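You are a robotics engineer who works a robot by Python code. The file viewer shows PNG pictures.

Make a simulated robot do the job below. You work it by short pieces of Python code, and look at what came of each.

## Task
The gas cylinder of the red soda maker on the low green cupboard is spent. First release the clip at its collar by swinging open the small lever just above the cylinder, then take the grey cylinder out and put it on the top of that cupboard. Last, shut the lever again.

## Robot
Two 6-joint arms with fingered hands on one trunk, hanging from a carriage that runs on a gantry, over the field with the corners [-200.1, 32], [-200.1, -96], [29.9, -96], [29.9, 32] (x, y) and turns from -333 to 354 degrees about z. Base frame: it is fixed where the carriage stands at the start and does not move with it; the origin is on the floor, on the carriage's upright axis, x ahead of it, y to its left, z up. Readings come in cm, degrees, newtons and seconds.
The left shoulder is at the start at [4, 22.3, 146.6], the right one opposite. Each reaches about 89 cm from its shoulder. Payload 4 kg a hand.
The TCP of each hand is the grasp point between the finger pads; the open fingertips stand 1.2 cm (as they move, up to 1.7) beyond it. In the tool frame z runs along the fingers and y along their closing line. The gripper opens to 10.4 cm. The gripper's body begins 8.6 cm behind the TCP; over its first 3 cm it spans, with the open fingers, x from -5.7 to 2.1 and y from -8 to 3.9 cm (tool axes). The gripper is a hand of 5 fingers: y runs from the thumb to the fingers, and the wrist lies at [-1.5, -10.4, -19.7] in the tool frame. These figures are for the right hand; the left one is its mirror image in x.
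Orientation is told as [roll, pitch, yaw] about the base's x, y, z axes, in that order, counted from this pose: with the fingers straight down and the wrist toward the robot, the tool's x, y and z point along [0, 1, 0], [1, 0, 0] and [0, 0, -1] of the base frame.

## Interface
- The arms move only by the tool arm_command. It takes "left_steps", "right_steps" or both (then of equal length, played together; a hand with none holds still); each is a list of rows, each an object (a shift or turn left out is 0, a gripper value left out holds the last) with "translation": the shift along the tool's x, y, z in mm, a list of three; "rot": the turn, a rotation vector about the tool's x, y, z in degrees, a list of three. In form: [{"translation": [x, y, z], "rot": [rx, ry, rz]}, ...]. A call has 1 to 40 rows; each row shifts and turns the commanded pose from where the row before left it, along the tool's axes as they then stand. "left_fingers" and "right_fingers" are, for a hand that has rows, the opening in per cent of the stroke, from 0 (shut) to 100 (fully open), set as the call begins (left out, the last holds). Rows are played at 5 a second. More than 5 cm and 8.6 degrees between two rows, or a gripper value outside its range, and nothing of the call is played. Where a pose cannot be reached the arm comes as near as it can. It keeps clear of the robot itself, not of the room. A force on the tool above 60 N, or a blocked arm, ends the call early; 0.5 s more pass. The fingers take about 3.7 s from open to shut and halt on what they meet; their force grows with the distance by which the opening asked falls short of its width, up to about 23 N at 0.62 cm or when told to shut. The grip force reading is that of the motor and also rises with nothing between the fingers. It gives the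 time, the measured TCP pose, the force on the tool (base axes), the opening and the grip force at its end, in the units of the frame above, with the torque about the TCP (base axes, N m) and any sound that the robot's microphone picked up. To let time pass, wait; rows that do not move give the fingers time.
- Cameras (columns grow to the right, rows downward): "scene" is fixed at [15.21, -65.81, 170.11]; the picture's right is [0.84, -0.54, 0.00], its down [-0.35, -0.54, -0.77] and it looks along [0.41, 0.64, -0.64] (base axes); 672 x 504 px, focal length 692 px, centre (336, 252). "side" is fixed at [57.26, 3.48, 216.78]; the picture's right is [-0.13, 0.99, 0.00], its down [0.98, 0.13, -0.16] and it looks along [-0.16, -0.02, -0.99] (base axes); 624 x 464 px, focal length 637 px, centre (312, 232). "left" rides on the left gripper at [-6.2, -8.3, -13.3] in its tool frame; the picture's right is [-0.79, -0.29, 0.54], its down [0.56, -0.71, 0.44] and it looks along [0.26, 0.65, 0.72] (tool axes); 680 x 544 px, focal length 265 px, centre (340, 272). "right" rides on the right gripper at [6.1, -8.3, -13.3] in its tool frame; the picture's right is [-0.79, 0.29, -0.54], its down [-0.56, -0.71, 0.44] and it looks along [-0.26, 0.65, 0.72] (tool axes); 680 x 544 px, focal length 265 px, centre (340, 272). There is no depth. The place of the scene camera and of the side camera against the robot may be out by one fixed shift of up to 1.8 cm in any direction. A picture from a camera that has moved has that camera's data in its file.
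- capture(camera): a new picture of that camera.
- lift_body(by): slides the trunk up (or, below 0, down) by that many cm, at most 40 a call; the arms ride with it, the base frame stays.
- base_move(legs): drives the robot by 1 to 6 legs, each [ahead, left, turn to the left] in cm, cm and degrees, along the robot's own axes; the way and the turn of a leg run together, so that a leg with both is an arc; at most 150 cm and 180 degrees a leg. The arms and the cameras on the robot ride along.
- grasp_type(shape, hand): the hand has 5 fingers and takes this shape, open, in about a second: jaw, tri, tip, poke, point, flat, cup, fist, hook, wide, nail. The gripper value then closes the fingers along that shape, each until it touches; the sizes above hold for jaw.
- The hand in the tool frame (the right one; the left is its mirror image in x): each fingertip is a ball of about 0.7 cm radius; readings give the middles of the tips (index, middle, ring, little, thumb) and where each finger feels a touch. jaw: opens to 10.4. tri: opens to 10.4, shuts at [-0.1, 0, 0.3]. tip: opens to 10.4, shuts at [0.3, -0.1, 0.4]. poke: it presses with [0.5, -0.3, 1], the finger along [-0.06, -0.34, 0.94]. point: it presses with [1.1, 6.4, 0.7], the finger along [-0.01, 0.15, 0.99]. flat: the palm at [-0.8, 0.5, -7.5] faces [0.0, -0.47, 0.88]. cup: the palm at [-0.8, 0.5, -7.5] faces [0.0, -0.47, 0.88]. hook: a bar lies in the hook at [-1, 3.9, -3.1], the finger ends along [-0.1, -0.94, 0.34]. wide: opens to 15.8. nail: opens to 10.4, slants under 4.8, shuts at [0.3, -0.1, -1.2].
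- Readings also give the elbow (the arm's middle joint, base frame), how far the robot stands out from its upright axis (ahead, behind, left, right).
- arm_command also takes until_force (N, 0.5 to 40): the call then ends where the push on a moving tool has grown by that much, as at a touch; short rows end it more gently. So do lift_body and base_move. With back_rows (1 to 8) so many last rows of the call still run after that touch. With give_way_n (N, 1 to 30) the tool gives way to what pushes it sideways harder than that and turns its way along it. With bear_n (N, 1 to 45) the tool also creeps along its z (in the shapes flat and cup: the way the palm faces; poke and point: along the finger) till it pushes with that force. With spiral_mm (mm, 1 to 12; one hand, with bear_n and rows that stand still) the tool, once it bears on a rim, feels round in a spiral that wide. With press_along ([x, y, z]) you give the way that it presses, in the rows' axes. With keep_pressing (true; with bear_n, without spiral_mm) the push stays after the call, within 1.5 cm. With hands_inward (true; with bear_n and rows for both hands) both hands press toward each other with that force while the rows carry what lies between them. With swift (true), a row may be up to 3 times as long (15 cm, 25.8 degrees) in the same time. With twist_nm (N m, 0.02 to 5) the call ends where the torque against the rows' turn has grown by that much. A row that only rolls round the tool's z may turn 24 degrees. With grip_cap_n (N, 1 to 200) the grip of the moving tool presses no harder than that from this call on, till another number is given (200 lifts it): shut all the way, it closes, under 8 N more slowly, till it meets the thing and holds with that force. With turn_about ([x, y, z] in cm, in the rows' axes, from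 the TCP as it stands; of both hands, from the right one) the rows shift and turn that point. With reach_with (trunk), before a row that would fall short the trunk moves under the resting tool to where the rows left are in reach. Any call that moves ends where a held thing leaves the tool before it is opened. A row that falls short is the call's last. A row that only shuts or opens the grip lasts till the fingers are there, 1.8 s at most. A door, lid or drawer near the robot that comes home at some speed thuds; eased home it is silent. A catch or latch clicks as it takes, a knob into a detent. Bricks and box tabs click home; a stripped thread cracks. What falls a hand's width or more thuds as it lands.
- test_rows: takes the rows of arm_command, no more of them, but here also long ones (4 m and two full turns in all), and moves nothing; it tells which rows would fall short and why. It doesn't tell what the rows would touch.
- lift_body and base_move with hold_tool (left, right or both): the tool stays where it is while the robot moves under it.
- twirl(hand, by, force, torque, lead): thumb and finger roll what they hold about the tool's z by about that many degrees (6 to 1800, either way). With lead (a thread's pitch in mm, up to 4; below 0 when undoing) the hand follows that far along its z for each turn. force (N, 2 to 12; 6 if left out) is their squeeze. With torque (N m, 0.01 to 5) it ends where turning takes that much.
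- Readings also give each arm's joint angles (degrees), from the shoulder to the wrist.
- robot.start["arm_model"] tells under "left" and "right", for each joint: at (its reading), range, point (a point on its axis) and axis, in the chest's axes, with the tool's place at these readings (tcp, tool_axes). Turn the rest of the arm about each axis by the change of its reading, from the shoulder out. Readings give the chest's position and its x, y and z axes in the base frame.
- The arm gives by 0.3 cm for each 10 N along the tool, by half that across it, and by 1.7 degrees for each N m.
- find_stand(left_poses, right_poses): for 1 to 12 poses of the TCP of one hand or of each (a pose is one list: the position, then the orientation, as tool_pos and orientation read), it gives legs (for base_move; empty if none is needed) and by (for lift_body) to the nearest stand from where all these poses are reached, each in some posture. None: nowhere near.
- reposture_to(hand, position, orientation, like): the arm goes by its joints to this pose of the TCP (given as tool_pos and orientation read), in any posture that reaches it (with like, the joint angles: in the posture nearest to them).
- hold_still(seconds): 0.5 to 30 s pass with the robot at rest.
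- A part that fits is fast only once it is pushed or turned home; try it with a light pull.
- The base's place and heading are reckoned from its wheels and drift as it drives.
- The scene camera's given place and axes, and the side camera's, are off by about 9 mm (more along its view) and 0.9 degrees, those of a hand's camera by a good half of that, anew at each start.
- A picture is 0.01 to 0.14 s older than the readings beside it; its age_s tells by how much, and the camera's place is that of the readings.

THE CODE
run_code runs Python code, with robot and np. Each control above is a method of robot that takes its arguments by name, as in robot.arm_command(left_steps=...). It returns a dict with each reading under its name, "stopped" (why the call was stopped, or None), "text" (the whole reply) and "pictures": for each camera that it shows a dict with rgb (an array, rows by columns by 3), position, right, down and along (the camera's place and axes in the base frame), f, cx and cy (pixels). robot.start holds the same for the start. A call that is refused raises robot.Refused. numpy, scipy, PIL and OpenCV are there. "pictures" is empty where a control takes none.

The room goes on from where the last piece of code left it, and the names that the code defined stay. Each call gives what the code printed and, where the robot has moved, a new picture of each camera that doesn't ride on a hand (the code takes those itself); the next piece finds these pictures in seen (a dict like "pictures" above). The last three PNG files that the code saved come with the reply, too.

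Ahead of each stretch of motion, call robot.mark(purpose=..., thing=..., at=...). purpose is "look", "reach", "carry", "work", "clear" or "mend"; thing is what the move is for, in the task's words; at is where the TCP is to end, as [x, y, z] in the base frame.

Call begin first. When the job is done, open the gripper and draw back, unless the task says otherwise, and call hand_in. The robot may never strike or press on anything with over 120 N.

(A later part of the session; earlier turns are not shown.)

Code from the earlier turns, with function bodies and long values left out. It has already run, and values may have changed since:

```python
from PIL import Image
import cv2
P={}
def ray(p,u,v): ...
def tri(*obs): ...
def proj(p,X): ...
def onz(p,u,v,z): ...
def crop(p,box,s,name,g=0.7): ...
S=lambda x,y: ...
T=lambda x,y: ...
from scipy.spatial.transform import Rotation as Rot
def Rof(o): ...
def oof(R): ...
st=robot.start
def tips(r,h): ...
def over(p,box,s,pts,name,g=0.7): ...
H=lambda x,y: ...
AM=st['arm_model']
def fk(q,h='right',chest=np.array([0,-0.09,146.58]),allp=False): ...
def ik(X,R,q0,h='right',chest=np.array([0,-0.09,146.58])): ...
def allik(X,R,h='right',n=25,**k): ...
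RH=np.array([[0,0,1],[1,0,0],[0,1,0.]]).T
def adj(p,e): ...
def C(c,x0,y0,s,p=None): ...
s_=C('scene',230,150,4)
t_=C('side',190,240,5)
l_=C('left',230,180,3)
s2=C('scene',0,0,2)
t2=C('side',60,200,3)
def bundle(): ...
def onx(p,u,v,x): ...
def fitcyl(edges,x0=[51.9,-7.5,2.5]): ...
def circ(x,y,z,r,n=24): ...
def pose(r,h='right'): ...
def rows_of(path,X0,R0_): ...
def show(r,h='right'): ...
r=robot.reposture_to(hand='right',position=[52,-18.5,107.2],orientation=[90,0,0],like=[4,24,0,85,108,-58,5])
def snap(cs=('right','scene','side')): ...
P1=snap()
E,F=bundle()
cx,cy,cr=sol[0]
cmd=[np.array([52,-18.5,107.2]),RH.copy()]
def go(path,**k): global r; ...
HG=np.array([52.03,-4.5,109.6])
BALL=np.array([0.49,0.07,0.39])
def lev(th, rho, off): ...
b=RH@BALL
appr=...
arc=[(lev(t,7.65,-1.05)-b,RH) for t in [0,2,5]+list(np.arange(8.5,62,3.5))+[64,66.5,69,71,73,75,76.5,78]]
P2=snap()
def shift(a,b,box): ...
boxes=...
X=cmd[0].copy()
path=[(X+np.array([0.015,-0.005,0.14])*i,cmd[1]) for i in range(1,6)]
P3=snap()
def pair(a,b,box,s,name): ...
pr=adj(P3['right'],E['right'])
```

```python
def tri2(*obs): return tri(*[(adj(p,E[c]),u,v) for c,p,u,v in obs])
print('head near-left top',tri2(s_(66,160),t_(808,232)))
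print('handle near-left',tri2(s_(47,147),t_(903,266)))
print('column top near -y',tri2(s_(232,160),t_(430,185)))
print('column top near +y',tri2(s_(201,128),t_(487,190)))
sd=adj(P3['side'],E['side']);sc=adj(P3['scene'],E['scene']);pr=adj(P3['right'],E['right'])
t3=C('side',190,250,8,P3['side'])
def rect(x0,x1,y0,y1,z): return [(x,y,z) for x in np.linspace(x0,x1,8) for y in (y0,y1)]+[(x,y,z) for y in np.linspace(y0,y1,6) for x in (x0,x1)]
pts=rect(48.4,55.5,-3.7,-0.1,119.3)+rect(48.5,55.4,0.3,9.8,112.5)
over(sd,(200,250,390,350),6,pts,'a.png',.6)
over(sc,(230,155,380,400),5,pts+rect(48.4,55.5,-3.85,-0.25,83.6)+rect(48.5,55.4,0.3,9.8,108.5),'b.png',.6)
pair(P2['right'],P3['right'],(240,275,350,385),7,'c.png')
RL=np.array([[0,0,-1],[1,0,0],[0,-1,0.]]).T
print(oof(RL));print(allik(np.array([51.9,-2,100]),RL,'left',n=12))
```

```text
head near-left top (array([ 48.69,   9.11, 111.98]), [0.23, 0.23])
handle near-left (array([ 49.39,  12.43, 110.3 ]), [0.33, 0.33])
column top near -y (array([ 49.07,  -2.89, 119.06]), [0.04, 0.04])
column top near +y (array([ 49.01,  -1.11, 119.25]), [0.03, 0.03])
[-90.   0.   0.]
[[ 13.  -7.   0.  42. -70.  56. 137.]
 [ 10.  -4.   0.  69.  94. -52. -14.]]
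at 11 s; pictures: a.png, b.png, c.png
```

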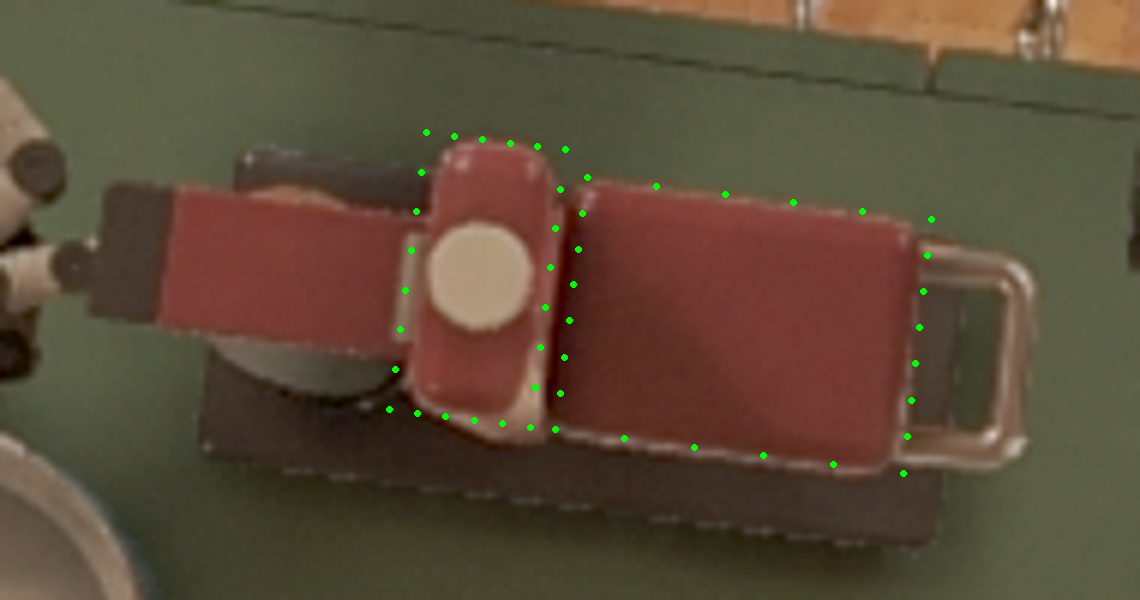

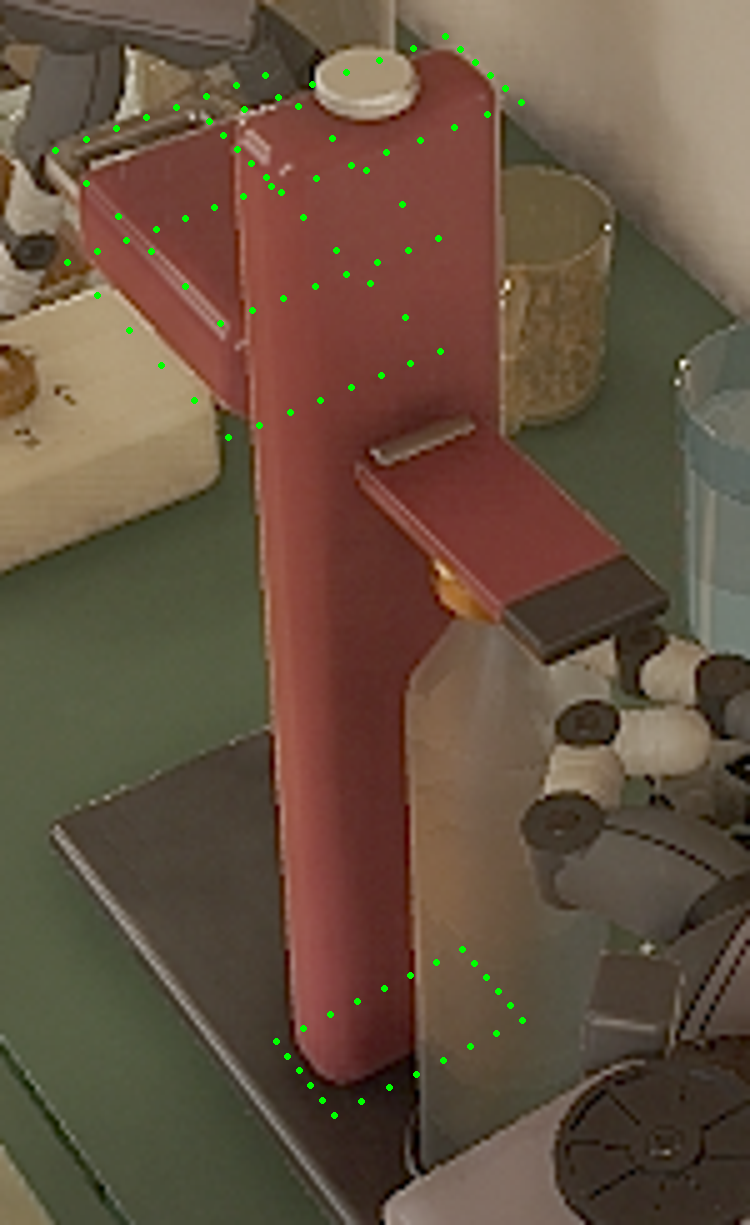

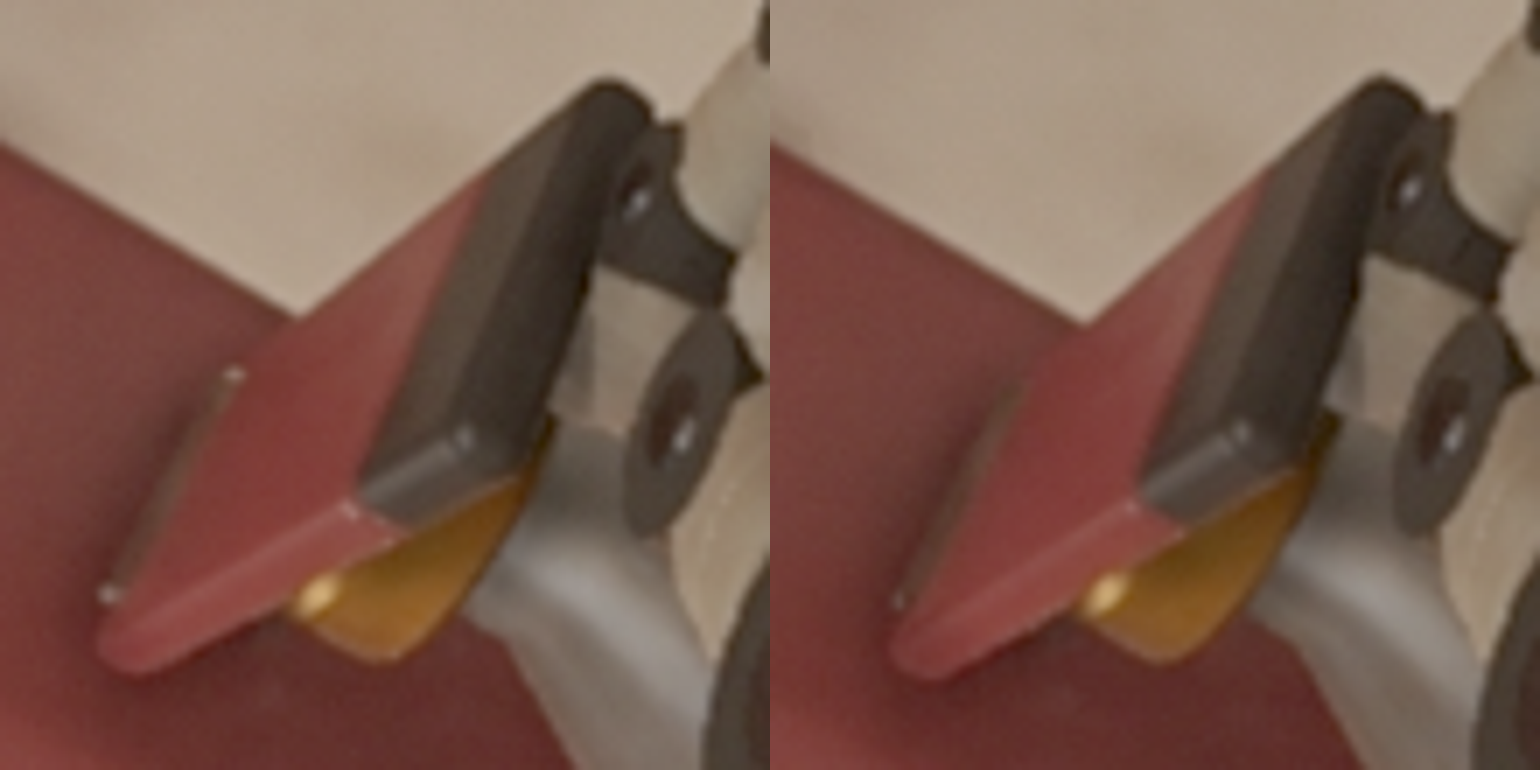

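```python
from scipy.spatial.transform import Slerp
def blend(Ra,Rb,s): return Ra@Rot.from_rotvec(Rot.from_matrix(Ra.T@Rb).as_rotvec()*s).as_matrix()
def ease(s): return 0.5*s+0.5*(3*s*s-2*s**3)
lc=list(pose(st,'left'))
XL=np.array([52,13,99.])
lp=[(lc[0]+(XL-lc[0])*np.array([ease(s),ease(s)**2,ease(s)]),blend(lc[1],RL,ease(s))) for s in np.linspace(0,1,15)[1:]]
q=np.array(st['left_joint angles'])
for X,R in lp:
    q,e=ik(X,R,q,'left');_,_,ps=fk(q,'left',allp=True)
    print(np.round(X,1),np.round(q),round(e,2),'fore',np.round(ps[4]),'wrist',np.round(ps[5],1),'cam',np.round(X+R@[-6.2,-8.3,-13.3],1),'little',np.round(X+R@[5.5,5.5,-1.8],1))
# forearm housing centre
def link_pt(q,h,j,p):
    m=AM[h];R=np.eye(3);t=np.zeros(3)
    for i in range(j+1):
        a=np.array(m['axis'][i]);pp=np.array(m['point'][i])
        if np.linalg.norm(a)<.5: continue
        Ri=Rot.from_rotvec(a/np.linalg.norm(a)*np.radians(q[i]-m['at'][i])).as_matrix();t=t+R@(pp-Ri@pp);R=R@Ri
    return R@np.array(p)+t+[0,0,146.58]
q=np.array(st['left_joint angles'])
for X,R in lp+[(np.array([52,5,99.]),RL),(np.array([52,-2,99.]),RL)]:
    q,e=ik(X,R,q,'left');print(np.round(link_pt(q,'left',4,[47.45,18.1,-28.77]),1),end=' ')
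print(robot.test_rows(left_steps=rows_of(lp+[(np.array([52,-2,99.]),RL)],*lc))['text'])
```

```text
[57.6 22.7 98. ] [ 16.  -4.   0.  86.  -1. -65.   1.] 0.0 fore [ 27.  19. 114.] wrist [ 47.2  25.5 117.6] cam [ 49.3  17.4 111.7] little [63.1 28.3 99.5]
[57.3 22.6 98.1] [ 15.  -2.   0.  88.   6. -66.   2.] 0.0 fore [ 26.  21. 113.] wrist [ 46.9  27.1 117.4] cam [ 49.   18.5 112.2] little [62.8 28.3 99. ]
[56.9 22.5 98.2] [ 14.   1.   0.  89.  14. -66.   4.] 0.0 fore [ 26.  23. 113.] wrist [ 46.5  29.  116.9] cam [ 48.6  19.9 112.6] little [62.4 28.2 98.5]
[56.5 22.2 98.2] [ 13.   4.   0.  90.  23. -65.   5.] 0.0 fore [ 25.  25. 113.] wrist [ 46.   30.8 116. ] cam [ 48.2  21.3 112.9] little [62.  27.9 97.9]
[56.  21.7 98.3] [ 12.   7.   0.  90.  33. -64.   7.] 0.0 fore [ 24.  27. 113.] wrist [ 45.5  32.6 114.8] cam [ 47.7  22.8 113. ] little [61.5 27.4 97.2]
[55.5 21.1 98.4] [ 11.  10.   0.  89.  43. -62.   7.] 0.0 fore [ 24.  29. 113.] wrist [ 45.   34.1 113.3] cam [ 47.2  24.1 112.8] little [61.  26.6 96.5]
[54.9 20.3 98.5] [ 10.  13.   0.  88.  54. -59.   6.] 0.0 fore [ 23.  30. 113.] wrist [ 44.5  35.3 111.4] cam [ 46.6  25.3 112.3] little [60.4 25.5 95.9]
[54.4 19.3 98.6] [ 10.  14.   0.  85.  65. -57.   4.] 0.0 fore [ 23.  32. 112.] wrist [ 44.   36.  109.3] cam [ 46.1  26.2 111.5] little [59.9 24.1 95.3]
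[53.9 18.3 98.7] [ 10.  15.   0.  82.  75. -56.   1.] 0.0 fore [ 22.  32. 112.] wrist [ 43.5  36.2 107. ] cam [ 45.6  26.9 110.6] little [59.4 22.5 94.8]
[53.4 17.1 98.8] [ 10.  16.   0.  78.  85. -55.  -3.] 0.0 fore [ 22.  33. 111.] wrist [ 43.   36.  104.7] cam [ 45.1  27.2 109.5] little [58.9 20.8 94.3]
[53.  16.  98.8] [ 10.  15.   0.  74.  94. -56.  -8.] 0.0 fore [ 22.  33. 111.] wrist [ 42.5  35.4 102.5] cam [ 44.7  27.2 108.3] little [58.5 19.1 94. ]
[52.6 14.8 98.9] [ 11.  15.   0.  69. 102. -57. -12.] 0.0 fore [ 23.  32. 110.] wrist [ 42.1  34.6 100.5] cam [ 44.3  27.  107.1] little [58.1 17.5 93.7]
[52.3 13.8 99. ] [ 12.  14.   0.  65. 108. -59. -15.] 0.0 fore [ 23.  32. 109.] wrist [41.8 33.6 98.8] cam [ 44.   26.7 106. ] little [57.8 16.  93.6]
[52. 13. 99.] [ 13.  13.   0.  61. 112. -61. -18.] 0.0 fore [ 23.  32. 109.] wrist [41.6 32.7 97.5] cam [ 43.7  26.3 105.2] little [57.5 14.8 93.5]
[ 47.1  19.4 118. ] [ 46.7  21.1 118.2] [ 46.1  23.  118.2] [ 45.6  25.1 118. ] [ 45.   27.1 117.4] [ 44.4  29.1 116.6] [ 44.   30.8 115.5] [ 43.6  32.2 114. ] [ 43.4  33.3 112.4] [ 43.3  34.  110.5] [ 43.2  34.4 108.5] [ 43.1  34.5 106.6] [ 43.1  34.3 104.8] [ 43.1  34.  103.4] [ 42.9  25.8 103.4] [ 43.   18.9 103.4] every row is in reach
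left fingertips at the last pose, as now bent (base frame): [[57.9, -2.2, 100.3], [58.0, -2.3, 98.2], [58.0, -1.9, 96.1], [57.6, -0.1, 93.7], [46.2, -2.1, 99.1]]
at 11 s; pictures: scene, side
```

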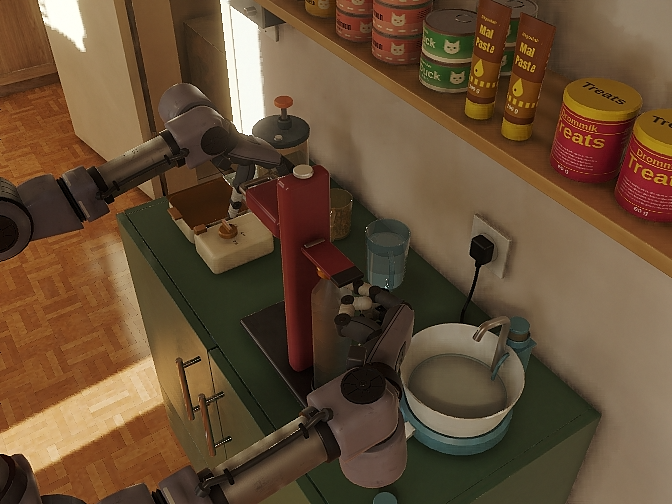

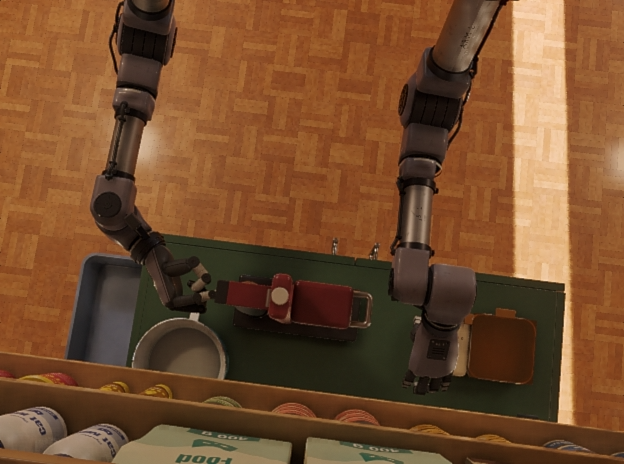

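```python
print('dial',tri2(s2(455,453),l_(322,792)))
print('tab1',tri2(s2(400,456),('left',P['left'],326,512)))
print('tab2',tri2(s2(348,426),t2(1337,337)))
crop(P3['scene'],(150,130,300,290),7,'a.png',.6)
crop(P3['side'],(380,260,580,420),6,'b.png',.6)
```

```text
dial (array([54.08, 30.81, 88.36]), [0.12, 0.12])
tab1 (array([50.05, 34.06, 87.55]), [0.06, 0.06])
tab2 (array([47.98, 42.03, 86.89]), [0.07, 0.07])
at 11 s; pictures: a.png, b.png
```

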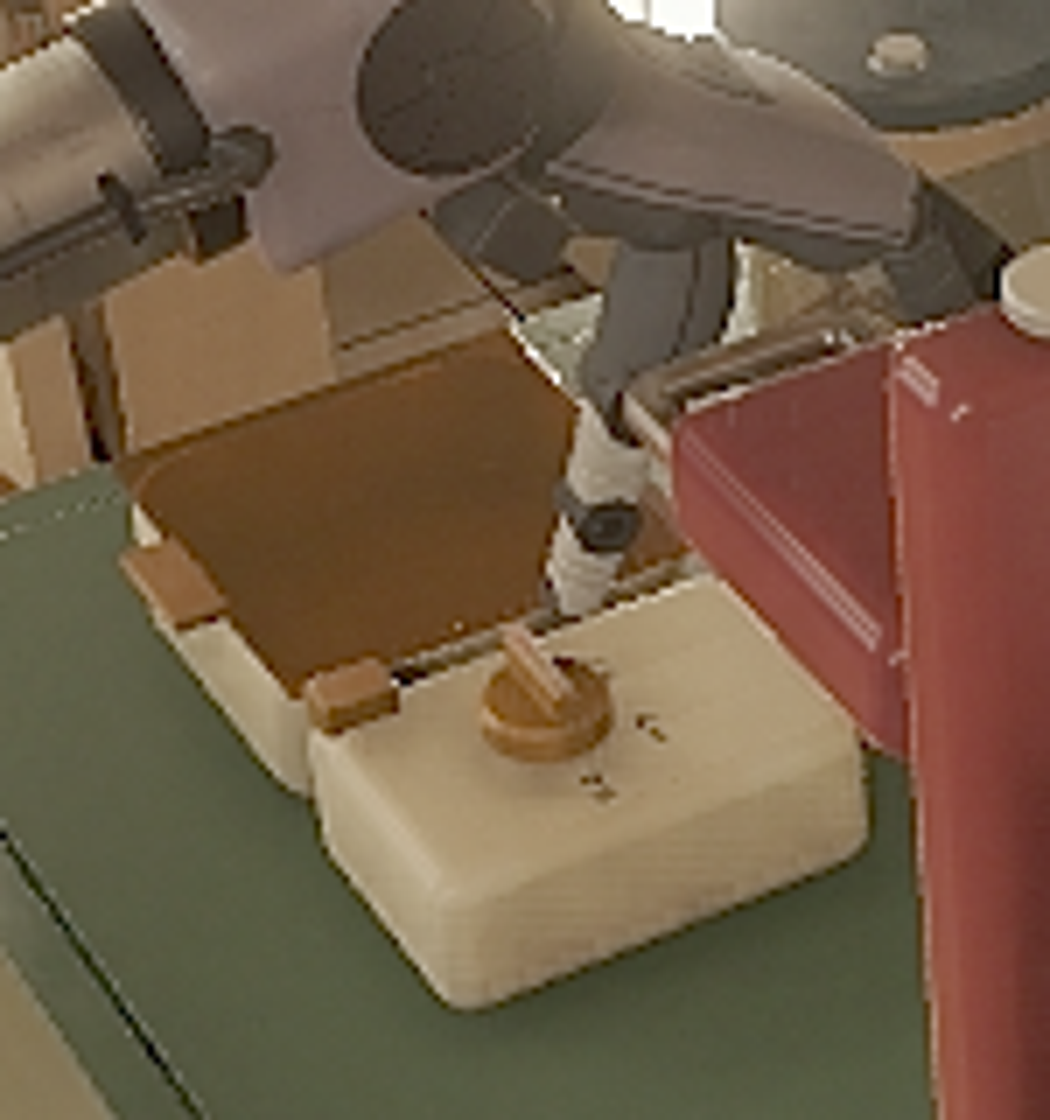

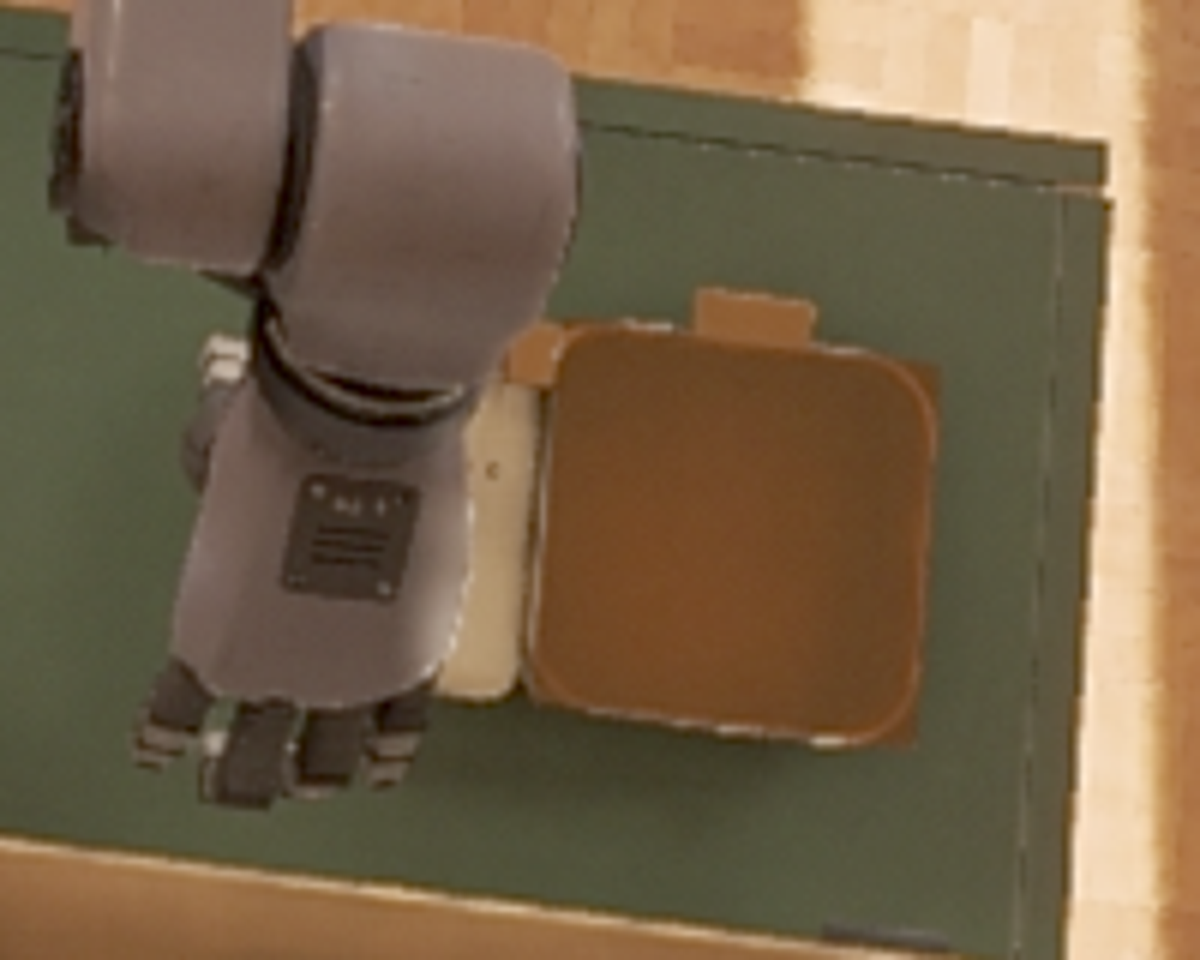

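```python
n=len(lp);X=cmd[0].copy()
rp=[(X+(np.array([51.93,-12.55,108.25])-X)*min(1,(i+1)/5),cmd[1]) for i in range(n)]
robot.mark(purpose='reach',thing='red soda maker (its column, to hold it down)',at=XL.tolist())
r=robot.arm_command(left_steps=rows_of(lp,*lc),right_steps=rows_of(rp,*cmd))
show(r,'left');show(r)
if not r['stopped']: lc=[lp[-1][0],lp[-1][1]];cmd[0]=rp[-1][0]
P4=snap(('left','right','scene','side'));r4=r
pl=adj(P4['left'],E['left'])
pts=[(x,y,z) for x in (48.5,55.5) for y in (-2.03,) for z in np.arange(84,120,2.)]+list(tips(r,'left'))
over(pl,(100,150,680,544),3,pts,'a.png',.6)
for c in boxes:
    for n_,bx in boxes[c].items(): print(c,n_,shift(P1[c],P4[c],bx))
```

```text
stopped: None | t 13.8
  tool_pos [52.26, 13.13, 99.12]
  orientation [-90.1, 0.1, 0.0]
  force [-0.1, 0.3, -0.3]
  wrist_torque [0.01, -0.02, 0.04]
  finger_gap 10.37
  gripper_force 0.1
  fingertips [[-1.13, 5.83, 0.31], [1.04, 5.91, 0.41], [3.09, 5.84, -0.01], [5.5, 5.51, -1.85], [-0.01, -5.89, 0.23]]
  joint angles [12.8, 12.9, 0.0, 61.5, 111.8, -60.4, -17.2]
  chest [0.04, -0.04, 146.65] left [52.26, 13.13, 99.12]
   right_touch [[1.07, 0.28, -0.78], None, None, None, None]
   left joints allow a turn about the tool's z of [20.0, -120.0]
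   right joints allow a turn about the tool's z of [110.0, -60.0]
stopped: None | t 13.8
  tool_pos [52.14, -12.74, 108.38]
  orientation [90.2, -0.2, -0.1]
  force [4.6, -3.4, -5.6]
  wrist_torque [0.06, 0.03, 0.01]
  finger_gap 0.0
  gripper_force 0.1
  fingertips [[0.49, -0.53, 0.04], [-1.01, -0.46, -4.7], [-2.67, -0.7, -5.54], [-4.19, -0.93, -6.2], [0.51, -0.33, -4.12]]
  joint angles [5.5, 14.7, 0.0, 88.6, 101.9, -53.3, 5.1]
  chest [0.04, -0.04, 146.65] left [52.26, 13.13, 99.12]
   right_touch [[1.07, 0.28, -0.78], None, None, None, None]
   left joints allow a turn about the tool's z of [20.0, -120.0]
   right joints allow a turn about the tool's z of [110.0, -60.0]
scene button (array([0.01, 0.15], dtype=float32), 0.947)
scene hinge (array([-0.19,  0.21], dtype=float32), 0.926)
scene baseL (array([-0.09, -0.13], dtype=float32), 0.977)
scene jug (array([ 0.03, -0.54], dtype=float32), 0.937)
scene tip (array([ 0.37, -0.17], dtype=float32), 0.882)
side button (array([-0.17,  0.02], dtype=float32), 0.99)
side handle (array([0.06, 0.1 ], dtype=float32), 0.804)
side baseFL (array([5.92, 0.59], dtype=float32), 0.755)
side tip (array([-0.39, -0.36], dtype=float32), 0.817)
side door (array([-0.01,  0.01], dtype=float32), 0.998)
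side baseR (array([0.92, 0.02], dtype=float32), 0.936)
at 14 s; pictures: scene, side, a.png
```

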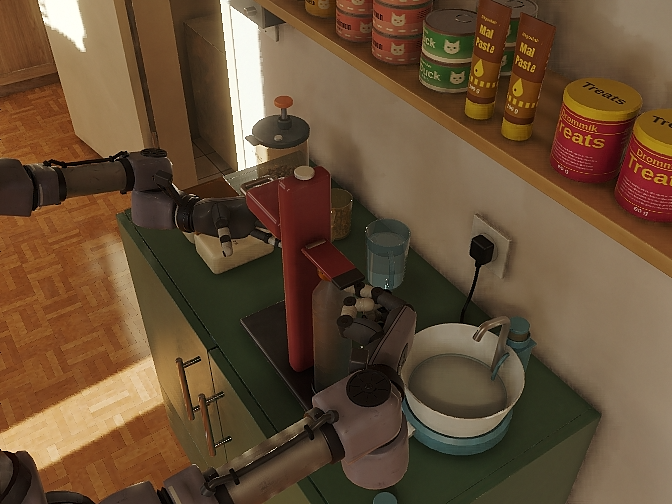

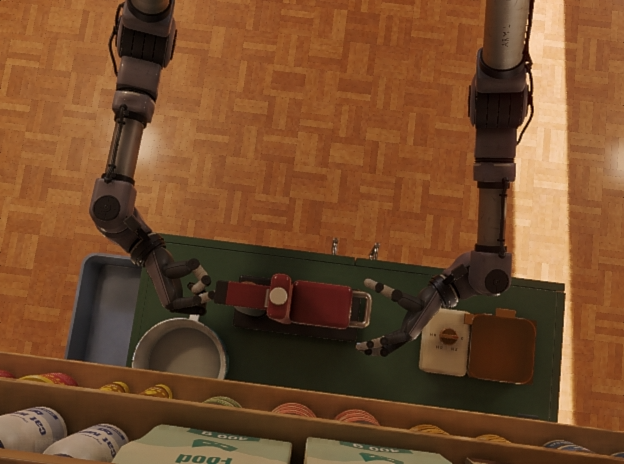

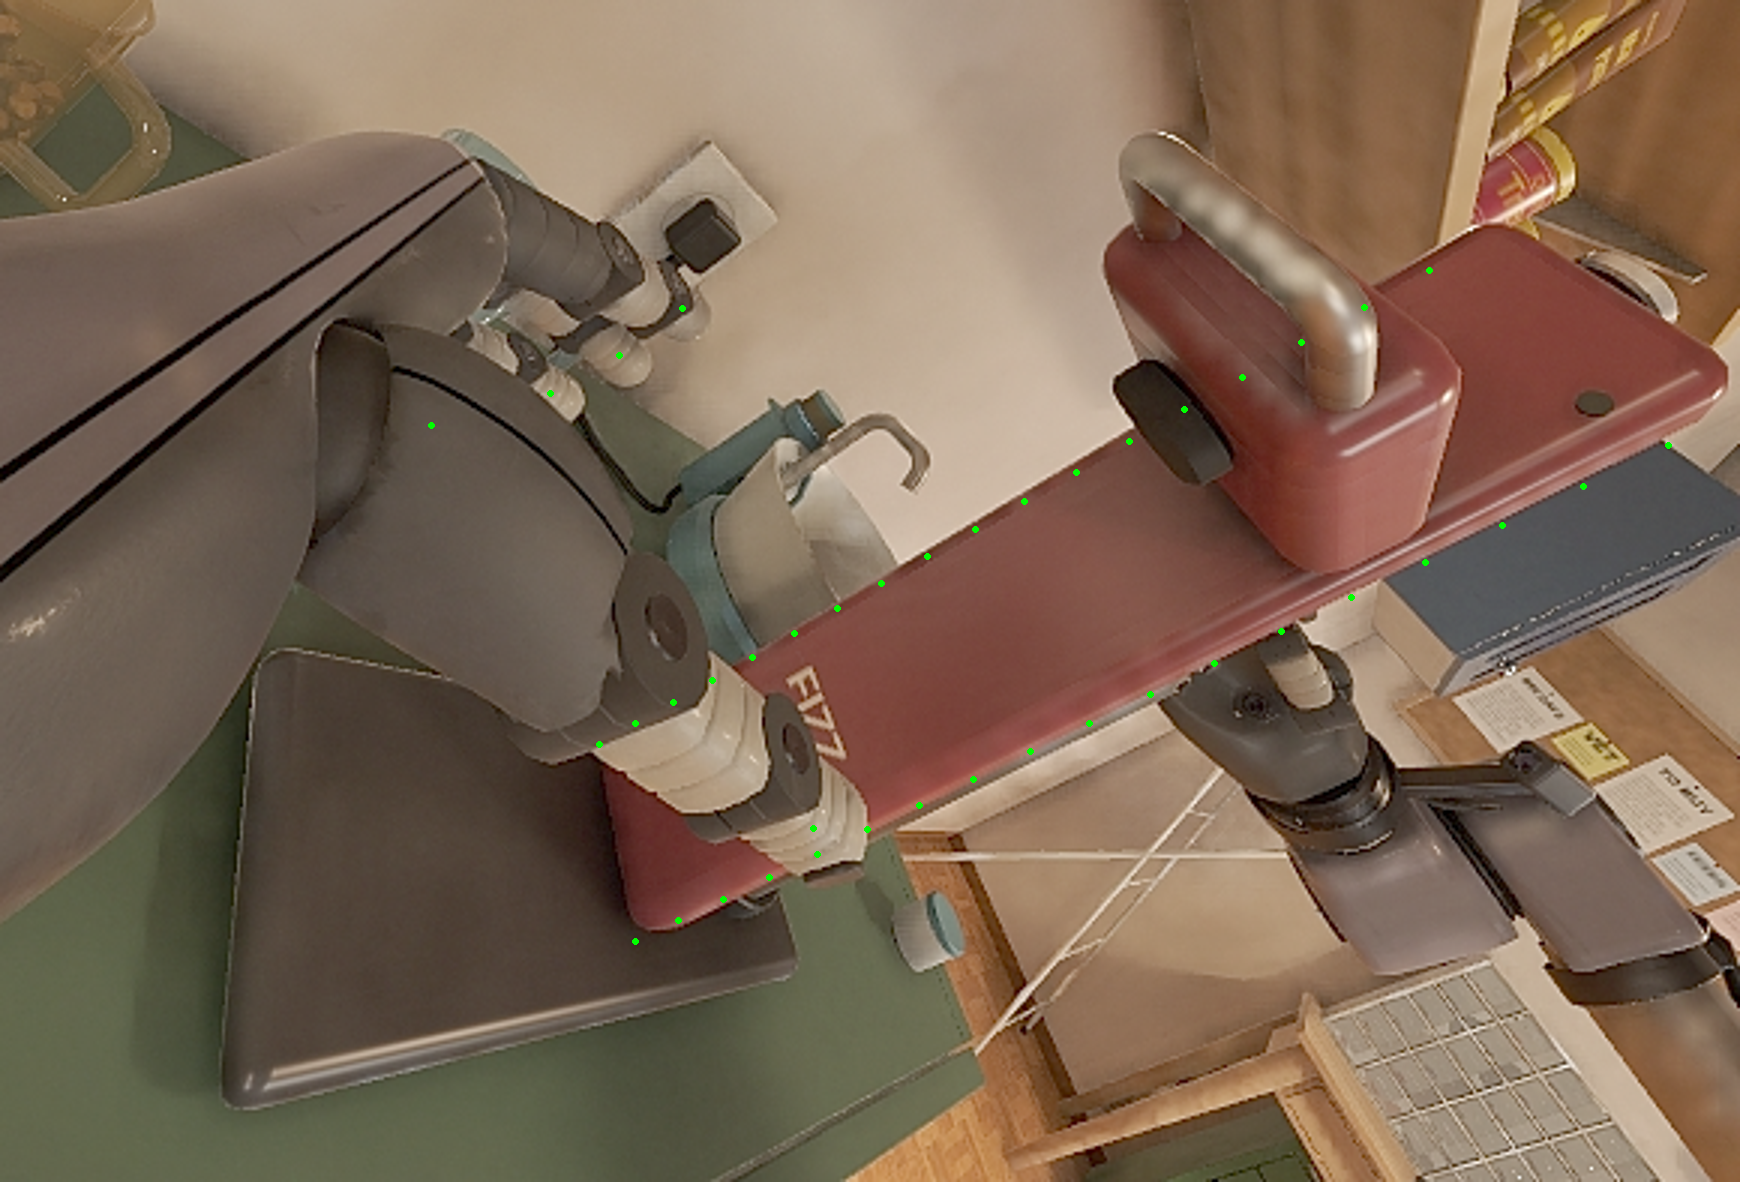

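```python
XL2=np.array([52.0,-1.6,99.3]);n=9
lp=[(lc[0]+(XL2-lc[0])*np.sin(np.pi/2*(i+1)/n),RL) for i in range(n)]
X=cmd[0].copy()
rp=[(X+(np.array([51.9,-12.45,107.9])-X)*min(1,(i+1)/2),cmd[1]) for i in range(n)]
robot.mark(purpose='reach',thing='red soda maker (its column, to hold it down)',at=XL2.tolist())
r=robot.arm_command(left_steps=rows_of(lp,*lc),right_steps=rows_of(rp,*cmd),left_fingers=90)
show(r,'left');show(r)
if not r['stopped']: lc=[lp[-1][0],lp[-1][1]];cmd[0]=rp[-1][0]
P5=snap(('left','right','scene','side'));r5=r
pl=adj(P5['left'],E['left'])
pts=[(x,y,z) for x in (48.5,55.5) for y in (-2.03,) for z in np.arange(84,120,2.)]+list(tips(r,'left'))
over(pl,(200,180,680,544),3,pts,'a.png',.6)
over(adj(P5['side'],E['side']),(190,250,380,360),7,tips(r,'left'),'b.png',.6)
over(adj(P5['right'],E['right']),(120,230,600,544),3,tips(r,'left'),'c.png',.6)
```

```text
stopped: None | t 16.0
  tool_pos [52.07, -1.39, 99.51]
  orientation [-90.0, 0.2, 0.0]
  force [0.0, -0.7, 0.1]
  wrist_torque [0.0, -0.01, -0.01]
  finger_gap 9.4
  gripper_force 0.0
  fingertips [[-0.98, 5.35, 0.41], [1.02, 5.37, 0.43], [3.13, 5.44, 0.04], [5.38, 4.98, -1.57], [-0.05, -5.47, 0.27]]
  joint angles [10.7, -3.6, 0.0, 67.4, 95.4, -52.5, -14.8]
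  chest [0.03, -0.03, 146.65] left [52.07, -1.39, 99.51]
   left joints allow a turn about the tool's z of [20.0, -130.0]
   right joints allow a turn about the tool's z of [110.0, -60.0]
stopped: None | t 16.0
  tool_pos [52.02, -12.38, 107.87]
  orientation [90.1, 0.2, 0.0]
  force [-0.7, 0.4, -0.2]
  wrist_torque [0.0, 0.03, 0.04]
  finger_gap 0.0
  gripper_force 0.0
  fingertips [[0.5, -0.16, 0.21], [-1.01, -0.46, -4.7], [-2.67, -0.7, -5.54], [-4.19, -0.93, -6.2], [0.51, -0.33, -4.12]]
  joint angles [5.3, 14.4, 0.0, 88.2, 101.7, -53.5, 4.5]
  chest [0.03, -0.03, 146.65] left [52.07, -1.39, 99.51]
   left joints allow a turn about the tool's z of [20.0, -130.0]
   right joints allow a turn about the tool's z of [110.0, -60.0]
at 16 s; pictures: scene, side, a.png, b.png, c.png
```

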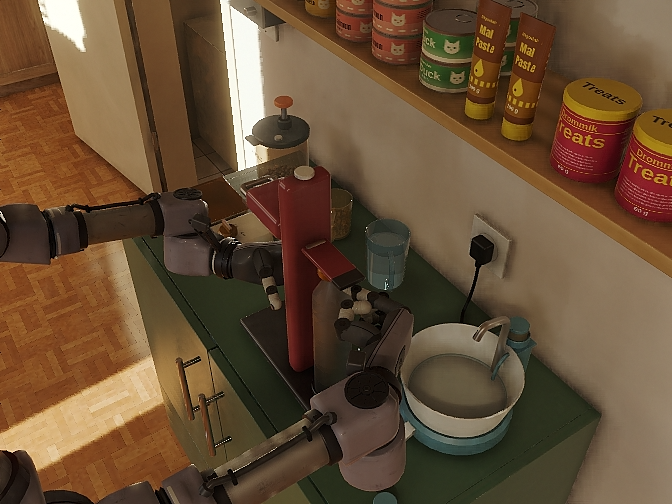

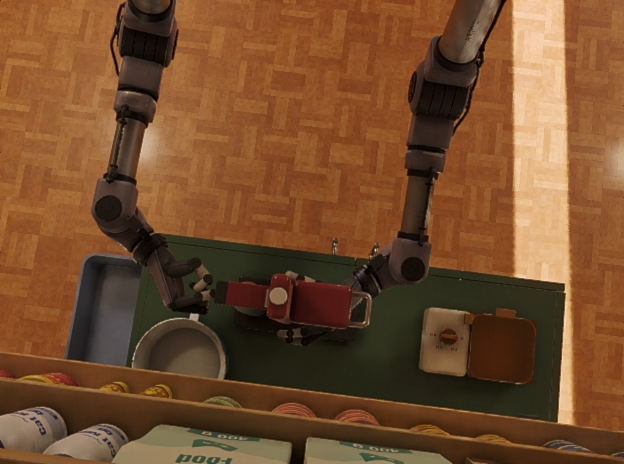

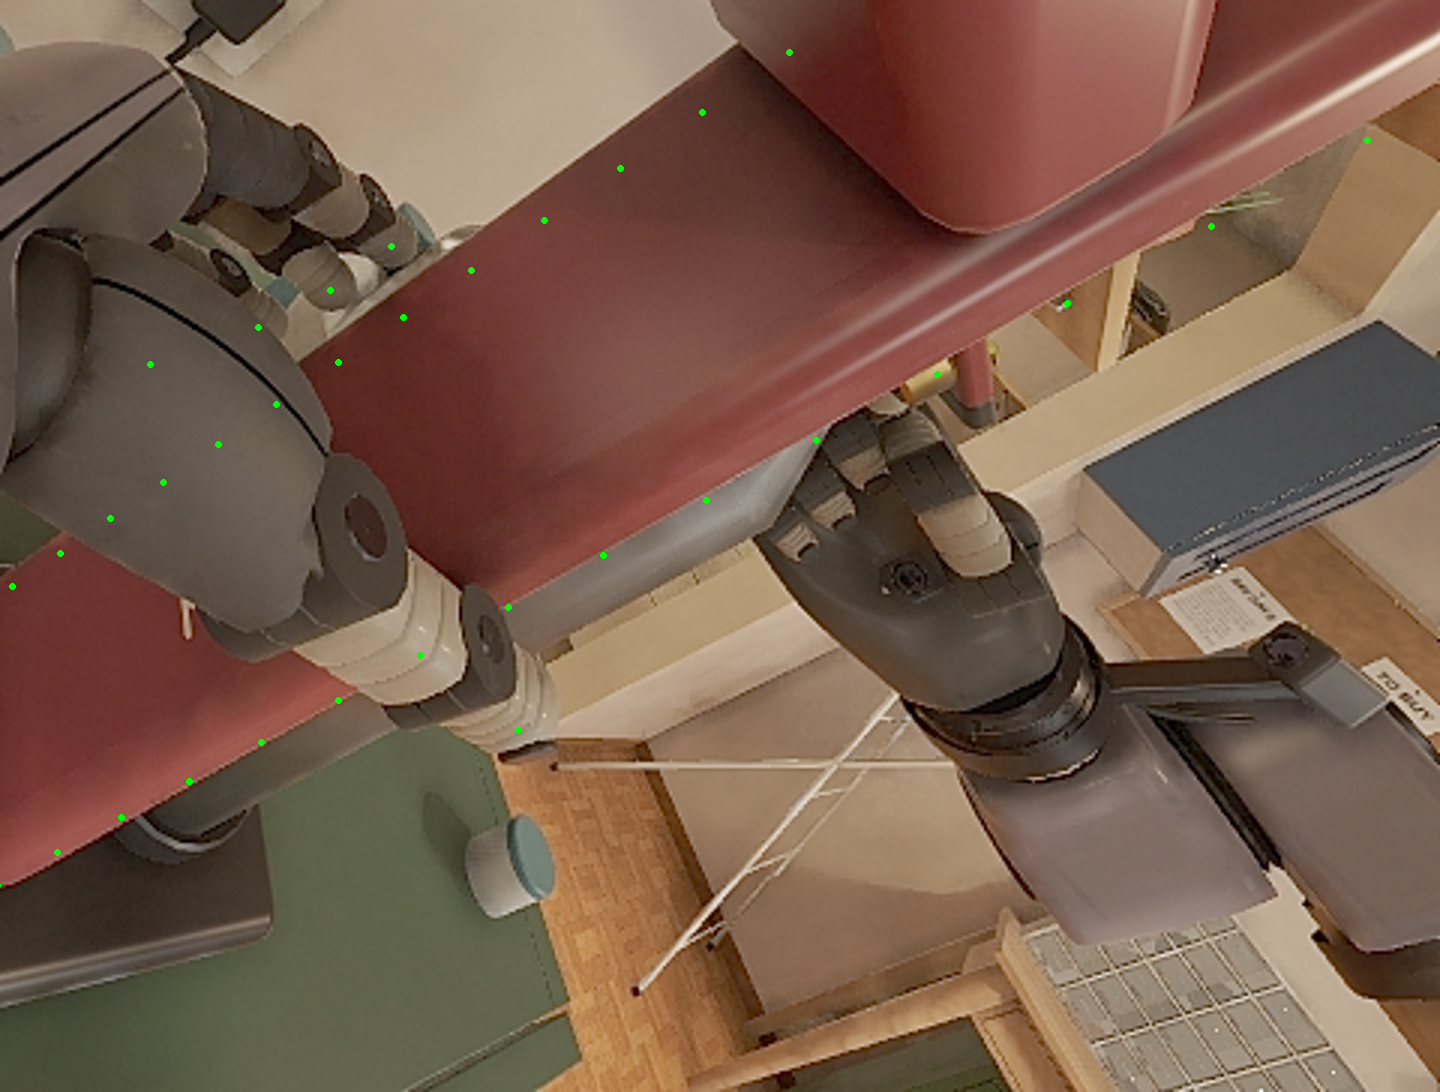

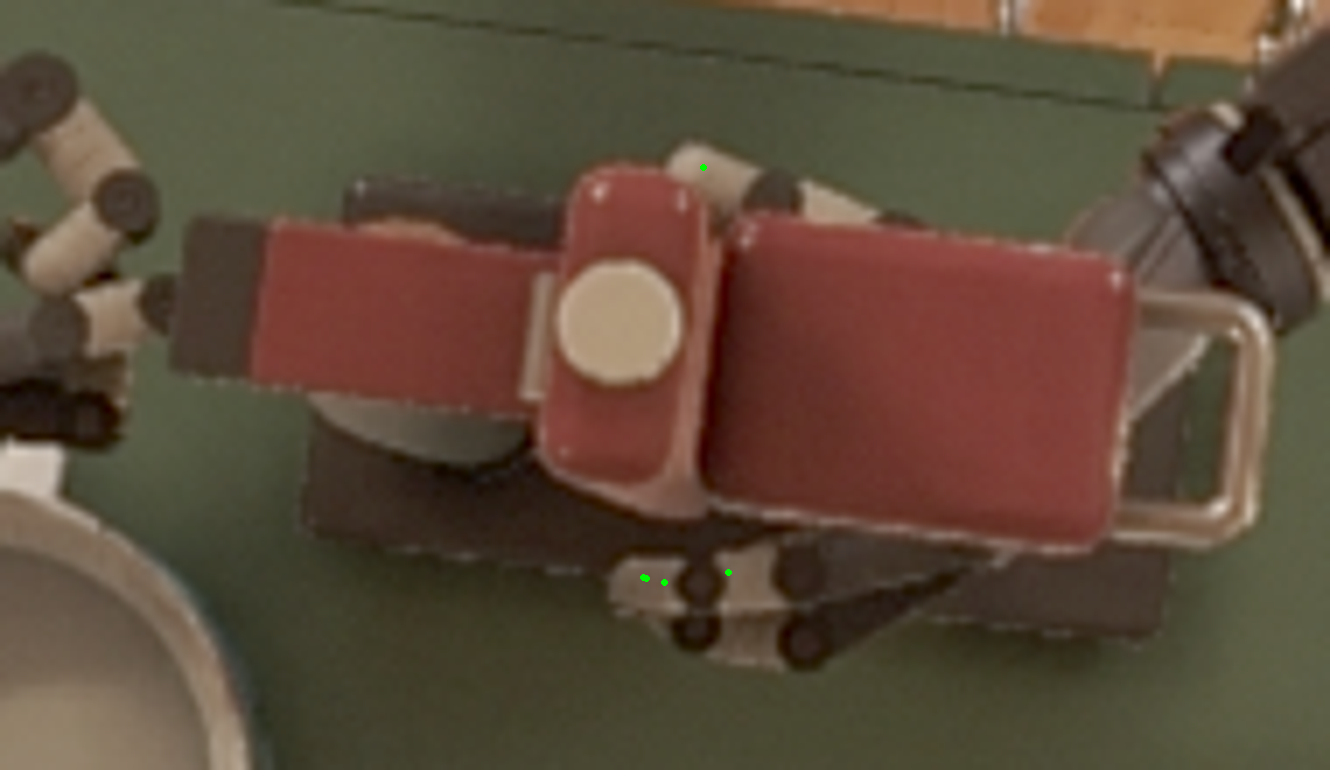

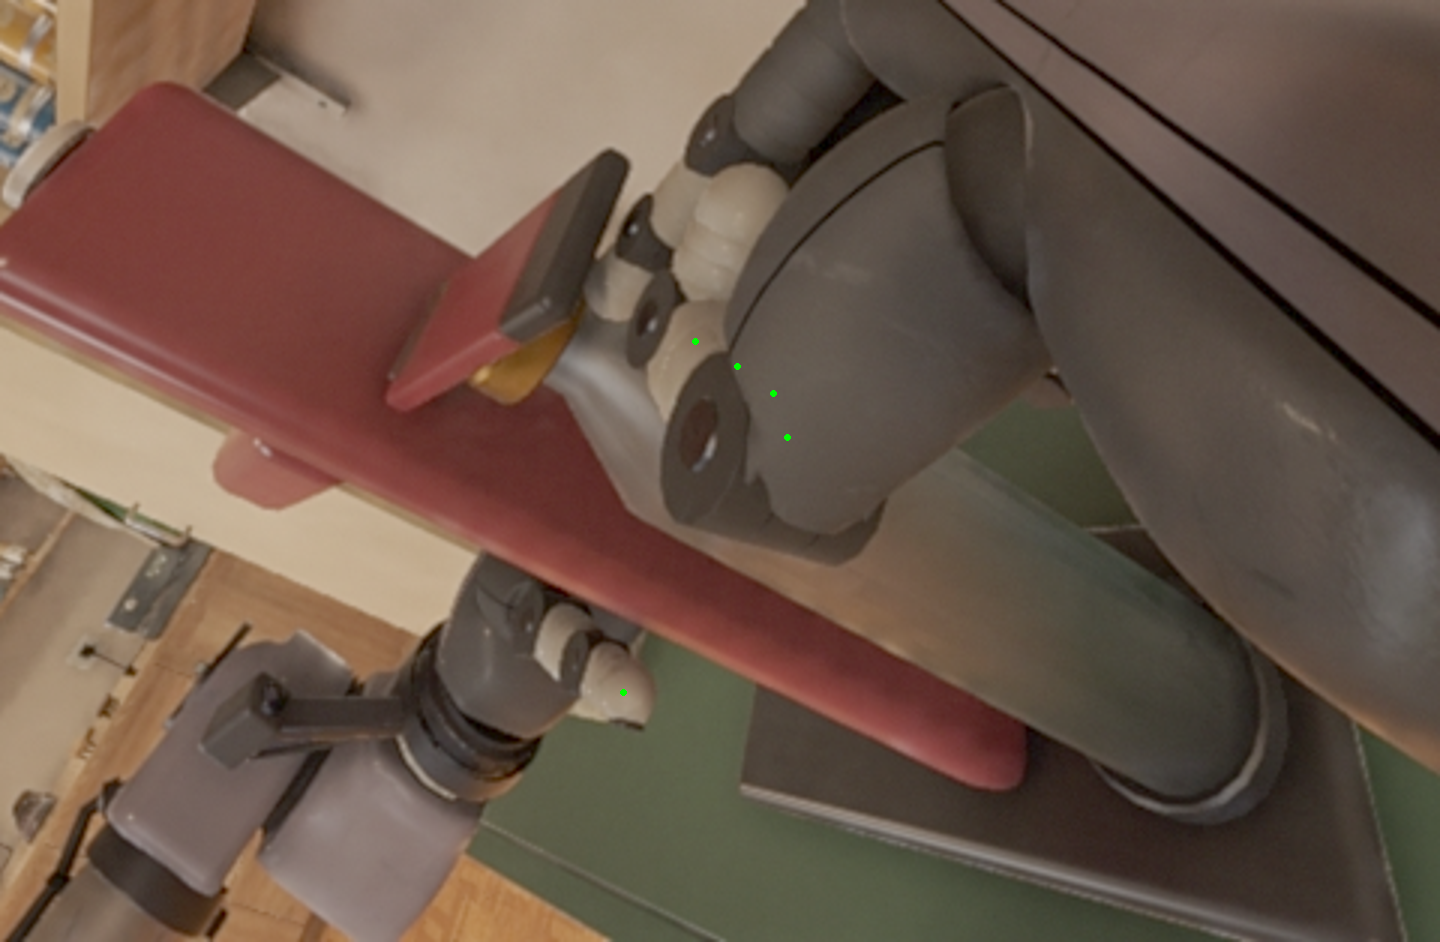

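```python
def gol(path,**k):
    global r
    r=robot.arm_command(left_steps=rows_of(path,*lc),**k)
    if r['stopped']: lc[:]=pose(r,'left')
    else: lc[:]=[np.array(path[-1][0],float),path[-1][1]]
    show(r,'left');return r
X=np.array([51.97,-2.3,99.3])
robot.mark(purpose='reach',thing='red soda maker (its column, to hold it down)',at=X.tolist())
gol([(X,RL)]*6,left_fingers=0)
P6=snap(('left','right','scene','side'))
for c in boxes:
    for n_ in ['button','tip']: print(c,n_,shift(P5[c],P6[c],boxes[c][n_]))
crop(P6['left'],(200,180,680,544),3,'a.png',.6)
crop(P6['side'],(190,250,380,360),7,'b.png',.6)
```

```text
stopped: None | t 17.6
  tool_pos [52.11, -2.31, 99.51]
  orientation [-90.0, 0.1, 0.0]
  force [1.7, -0.2, -1.2]
  wrist_torque [0.01, -0.01, 0.01]
  finger_gap 7.12
  gripper_force 20.9
  fingertips [[-0.93, 3.91, 0.4], [1.03, 3.95, 0.42], [2.95, 3.73, 0.05], [5.06, 3.95, -1.18], [0.02, -4.61, 0.23]]
  joint angles [10.8, -4.4, 0.0, 67.1, 94.9, -52.2, -15.0]
  chest [0.05, -0.03, 146.65] left [52.11, -2.31, 99.51]
   left_mean force [0.87, -0.26, -0.04]
   left_touch [[-0.89, 3.14, 0.36], [0.99, 3.18, 0.42], [2.9, 3.25, 0.11], None, None]
   right_mean force [0.11, 0.19, 0.1]
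   left joints allow a turn about the tool's z of [20.0, -50.0]
scene button (array([-0.01,  0.01], dtype=float32), 1.0)
scene tip (array([0.04, 0.08], dtype=float32), 0.993)
side button (array([ 0.01, -0.01], dtype=float32), 0.999)
side tip (array([-0.02, -0.03], dtype=float32), 0.998)
at 18 s; pictures: scene, side, a.png, b.png
```

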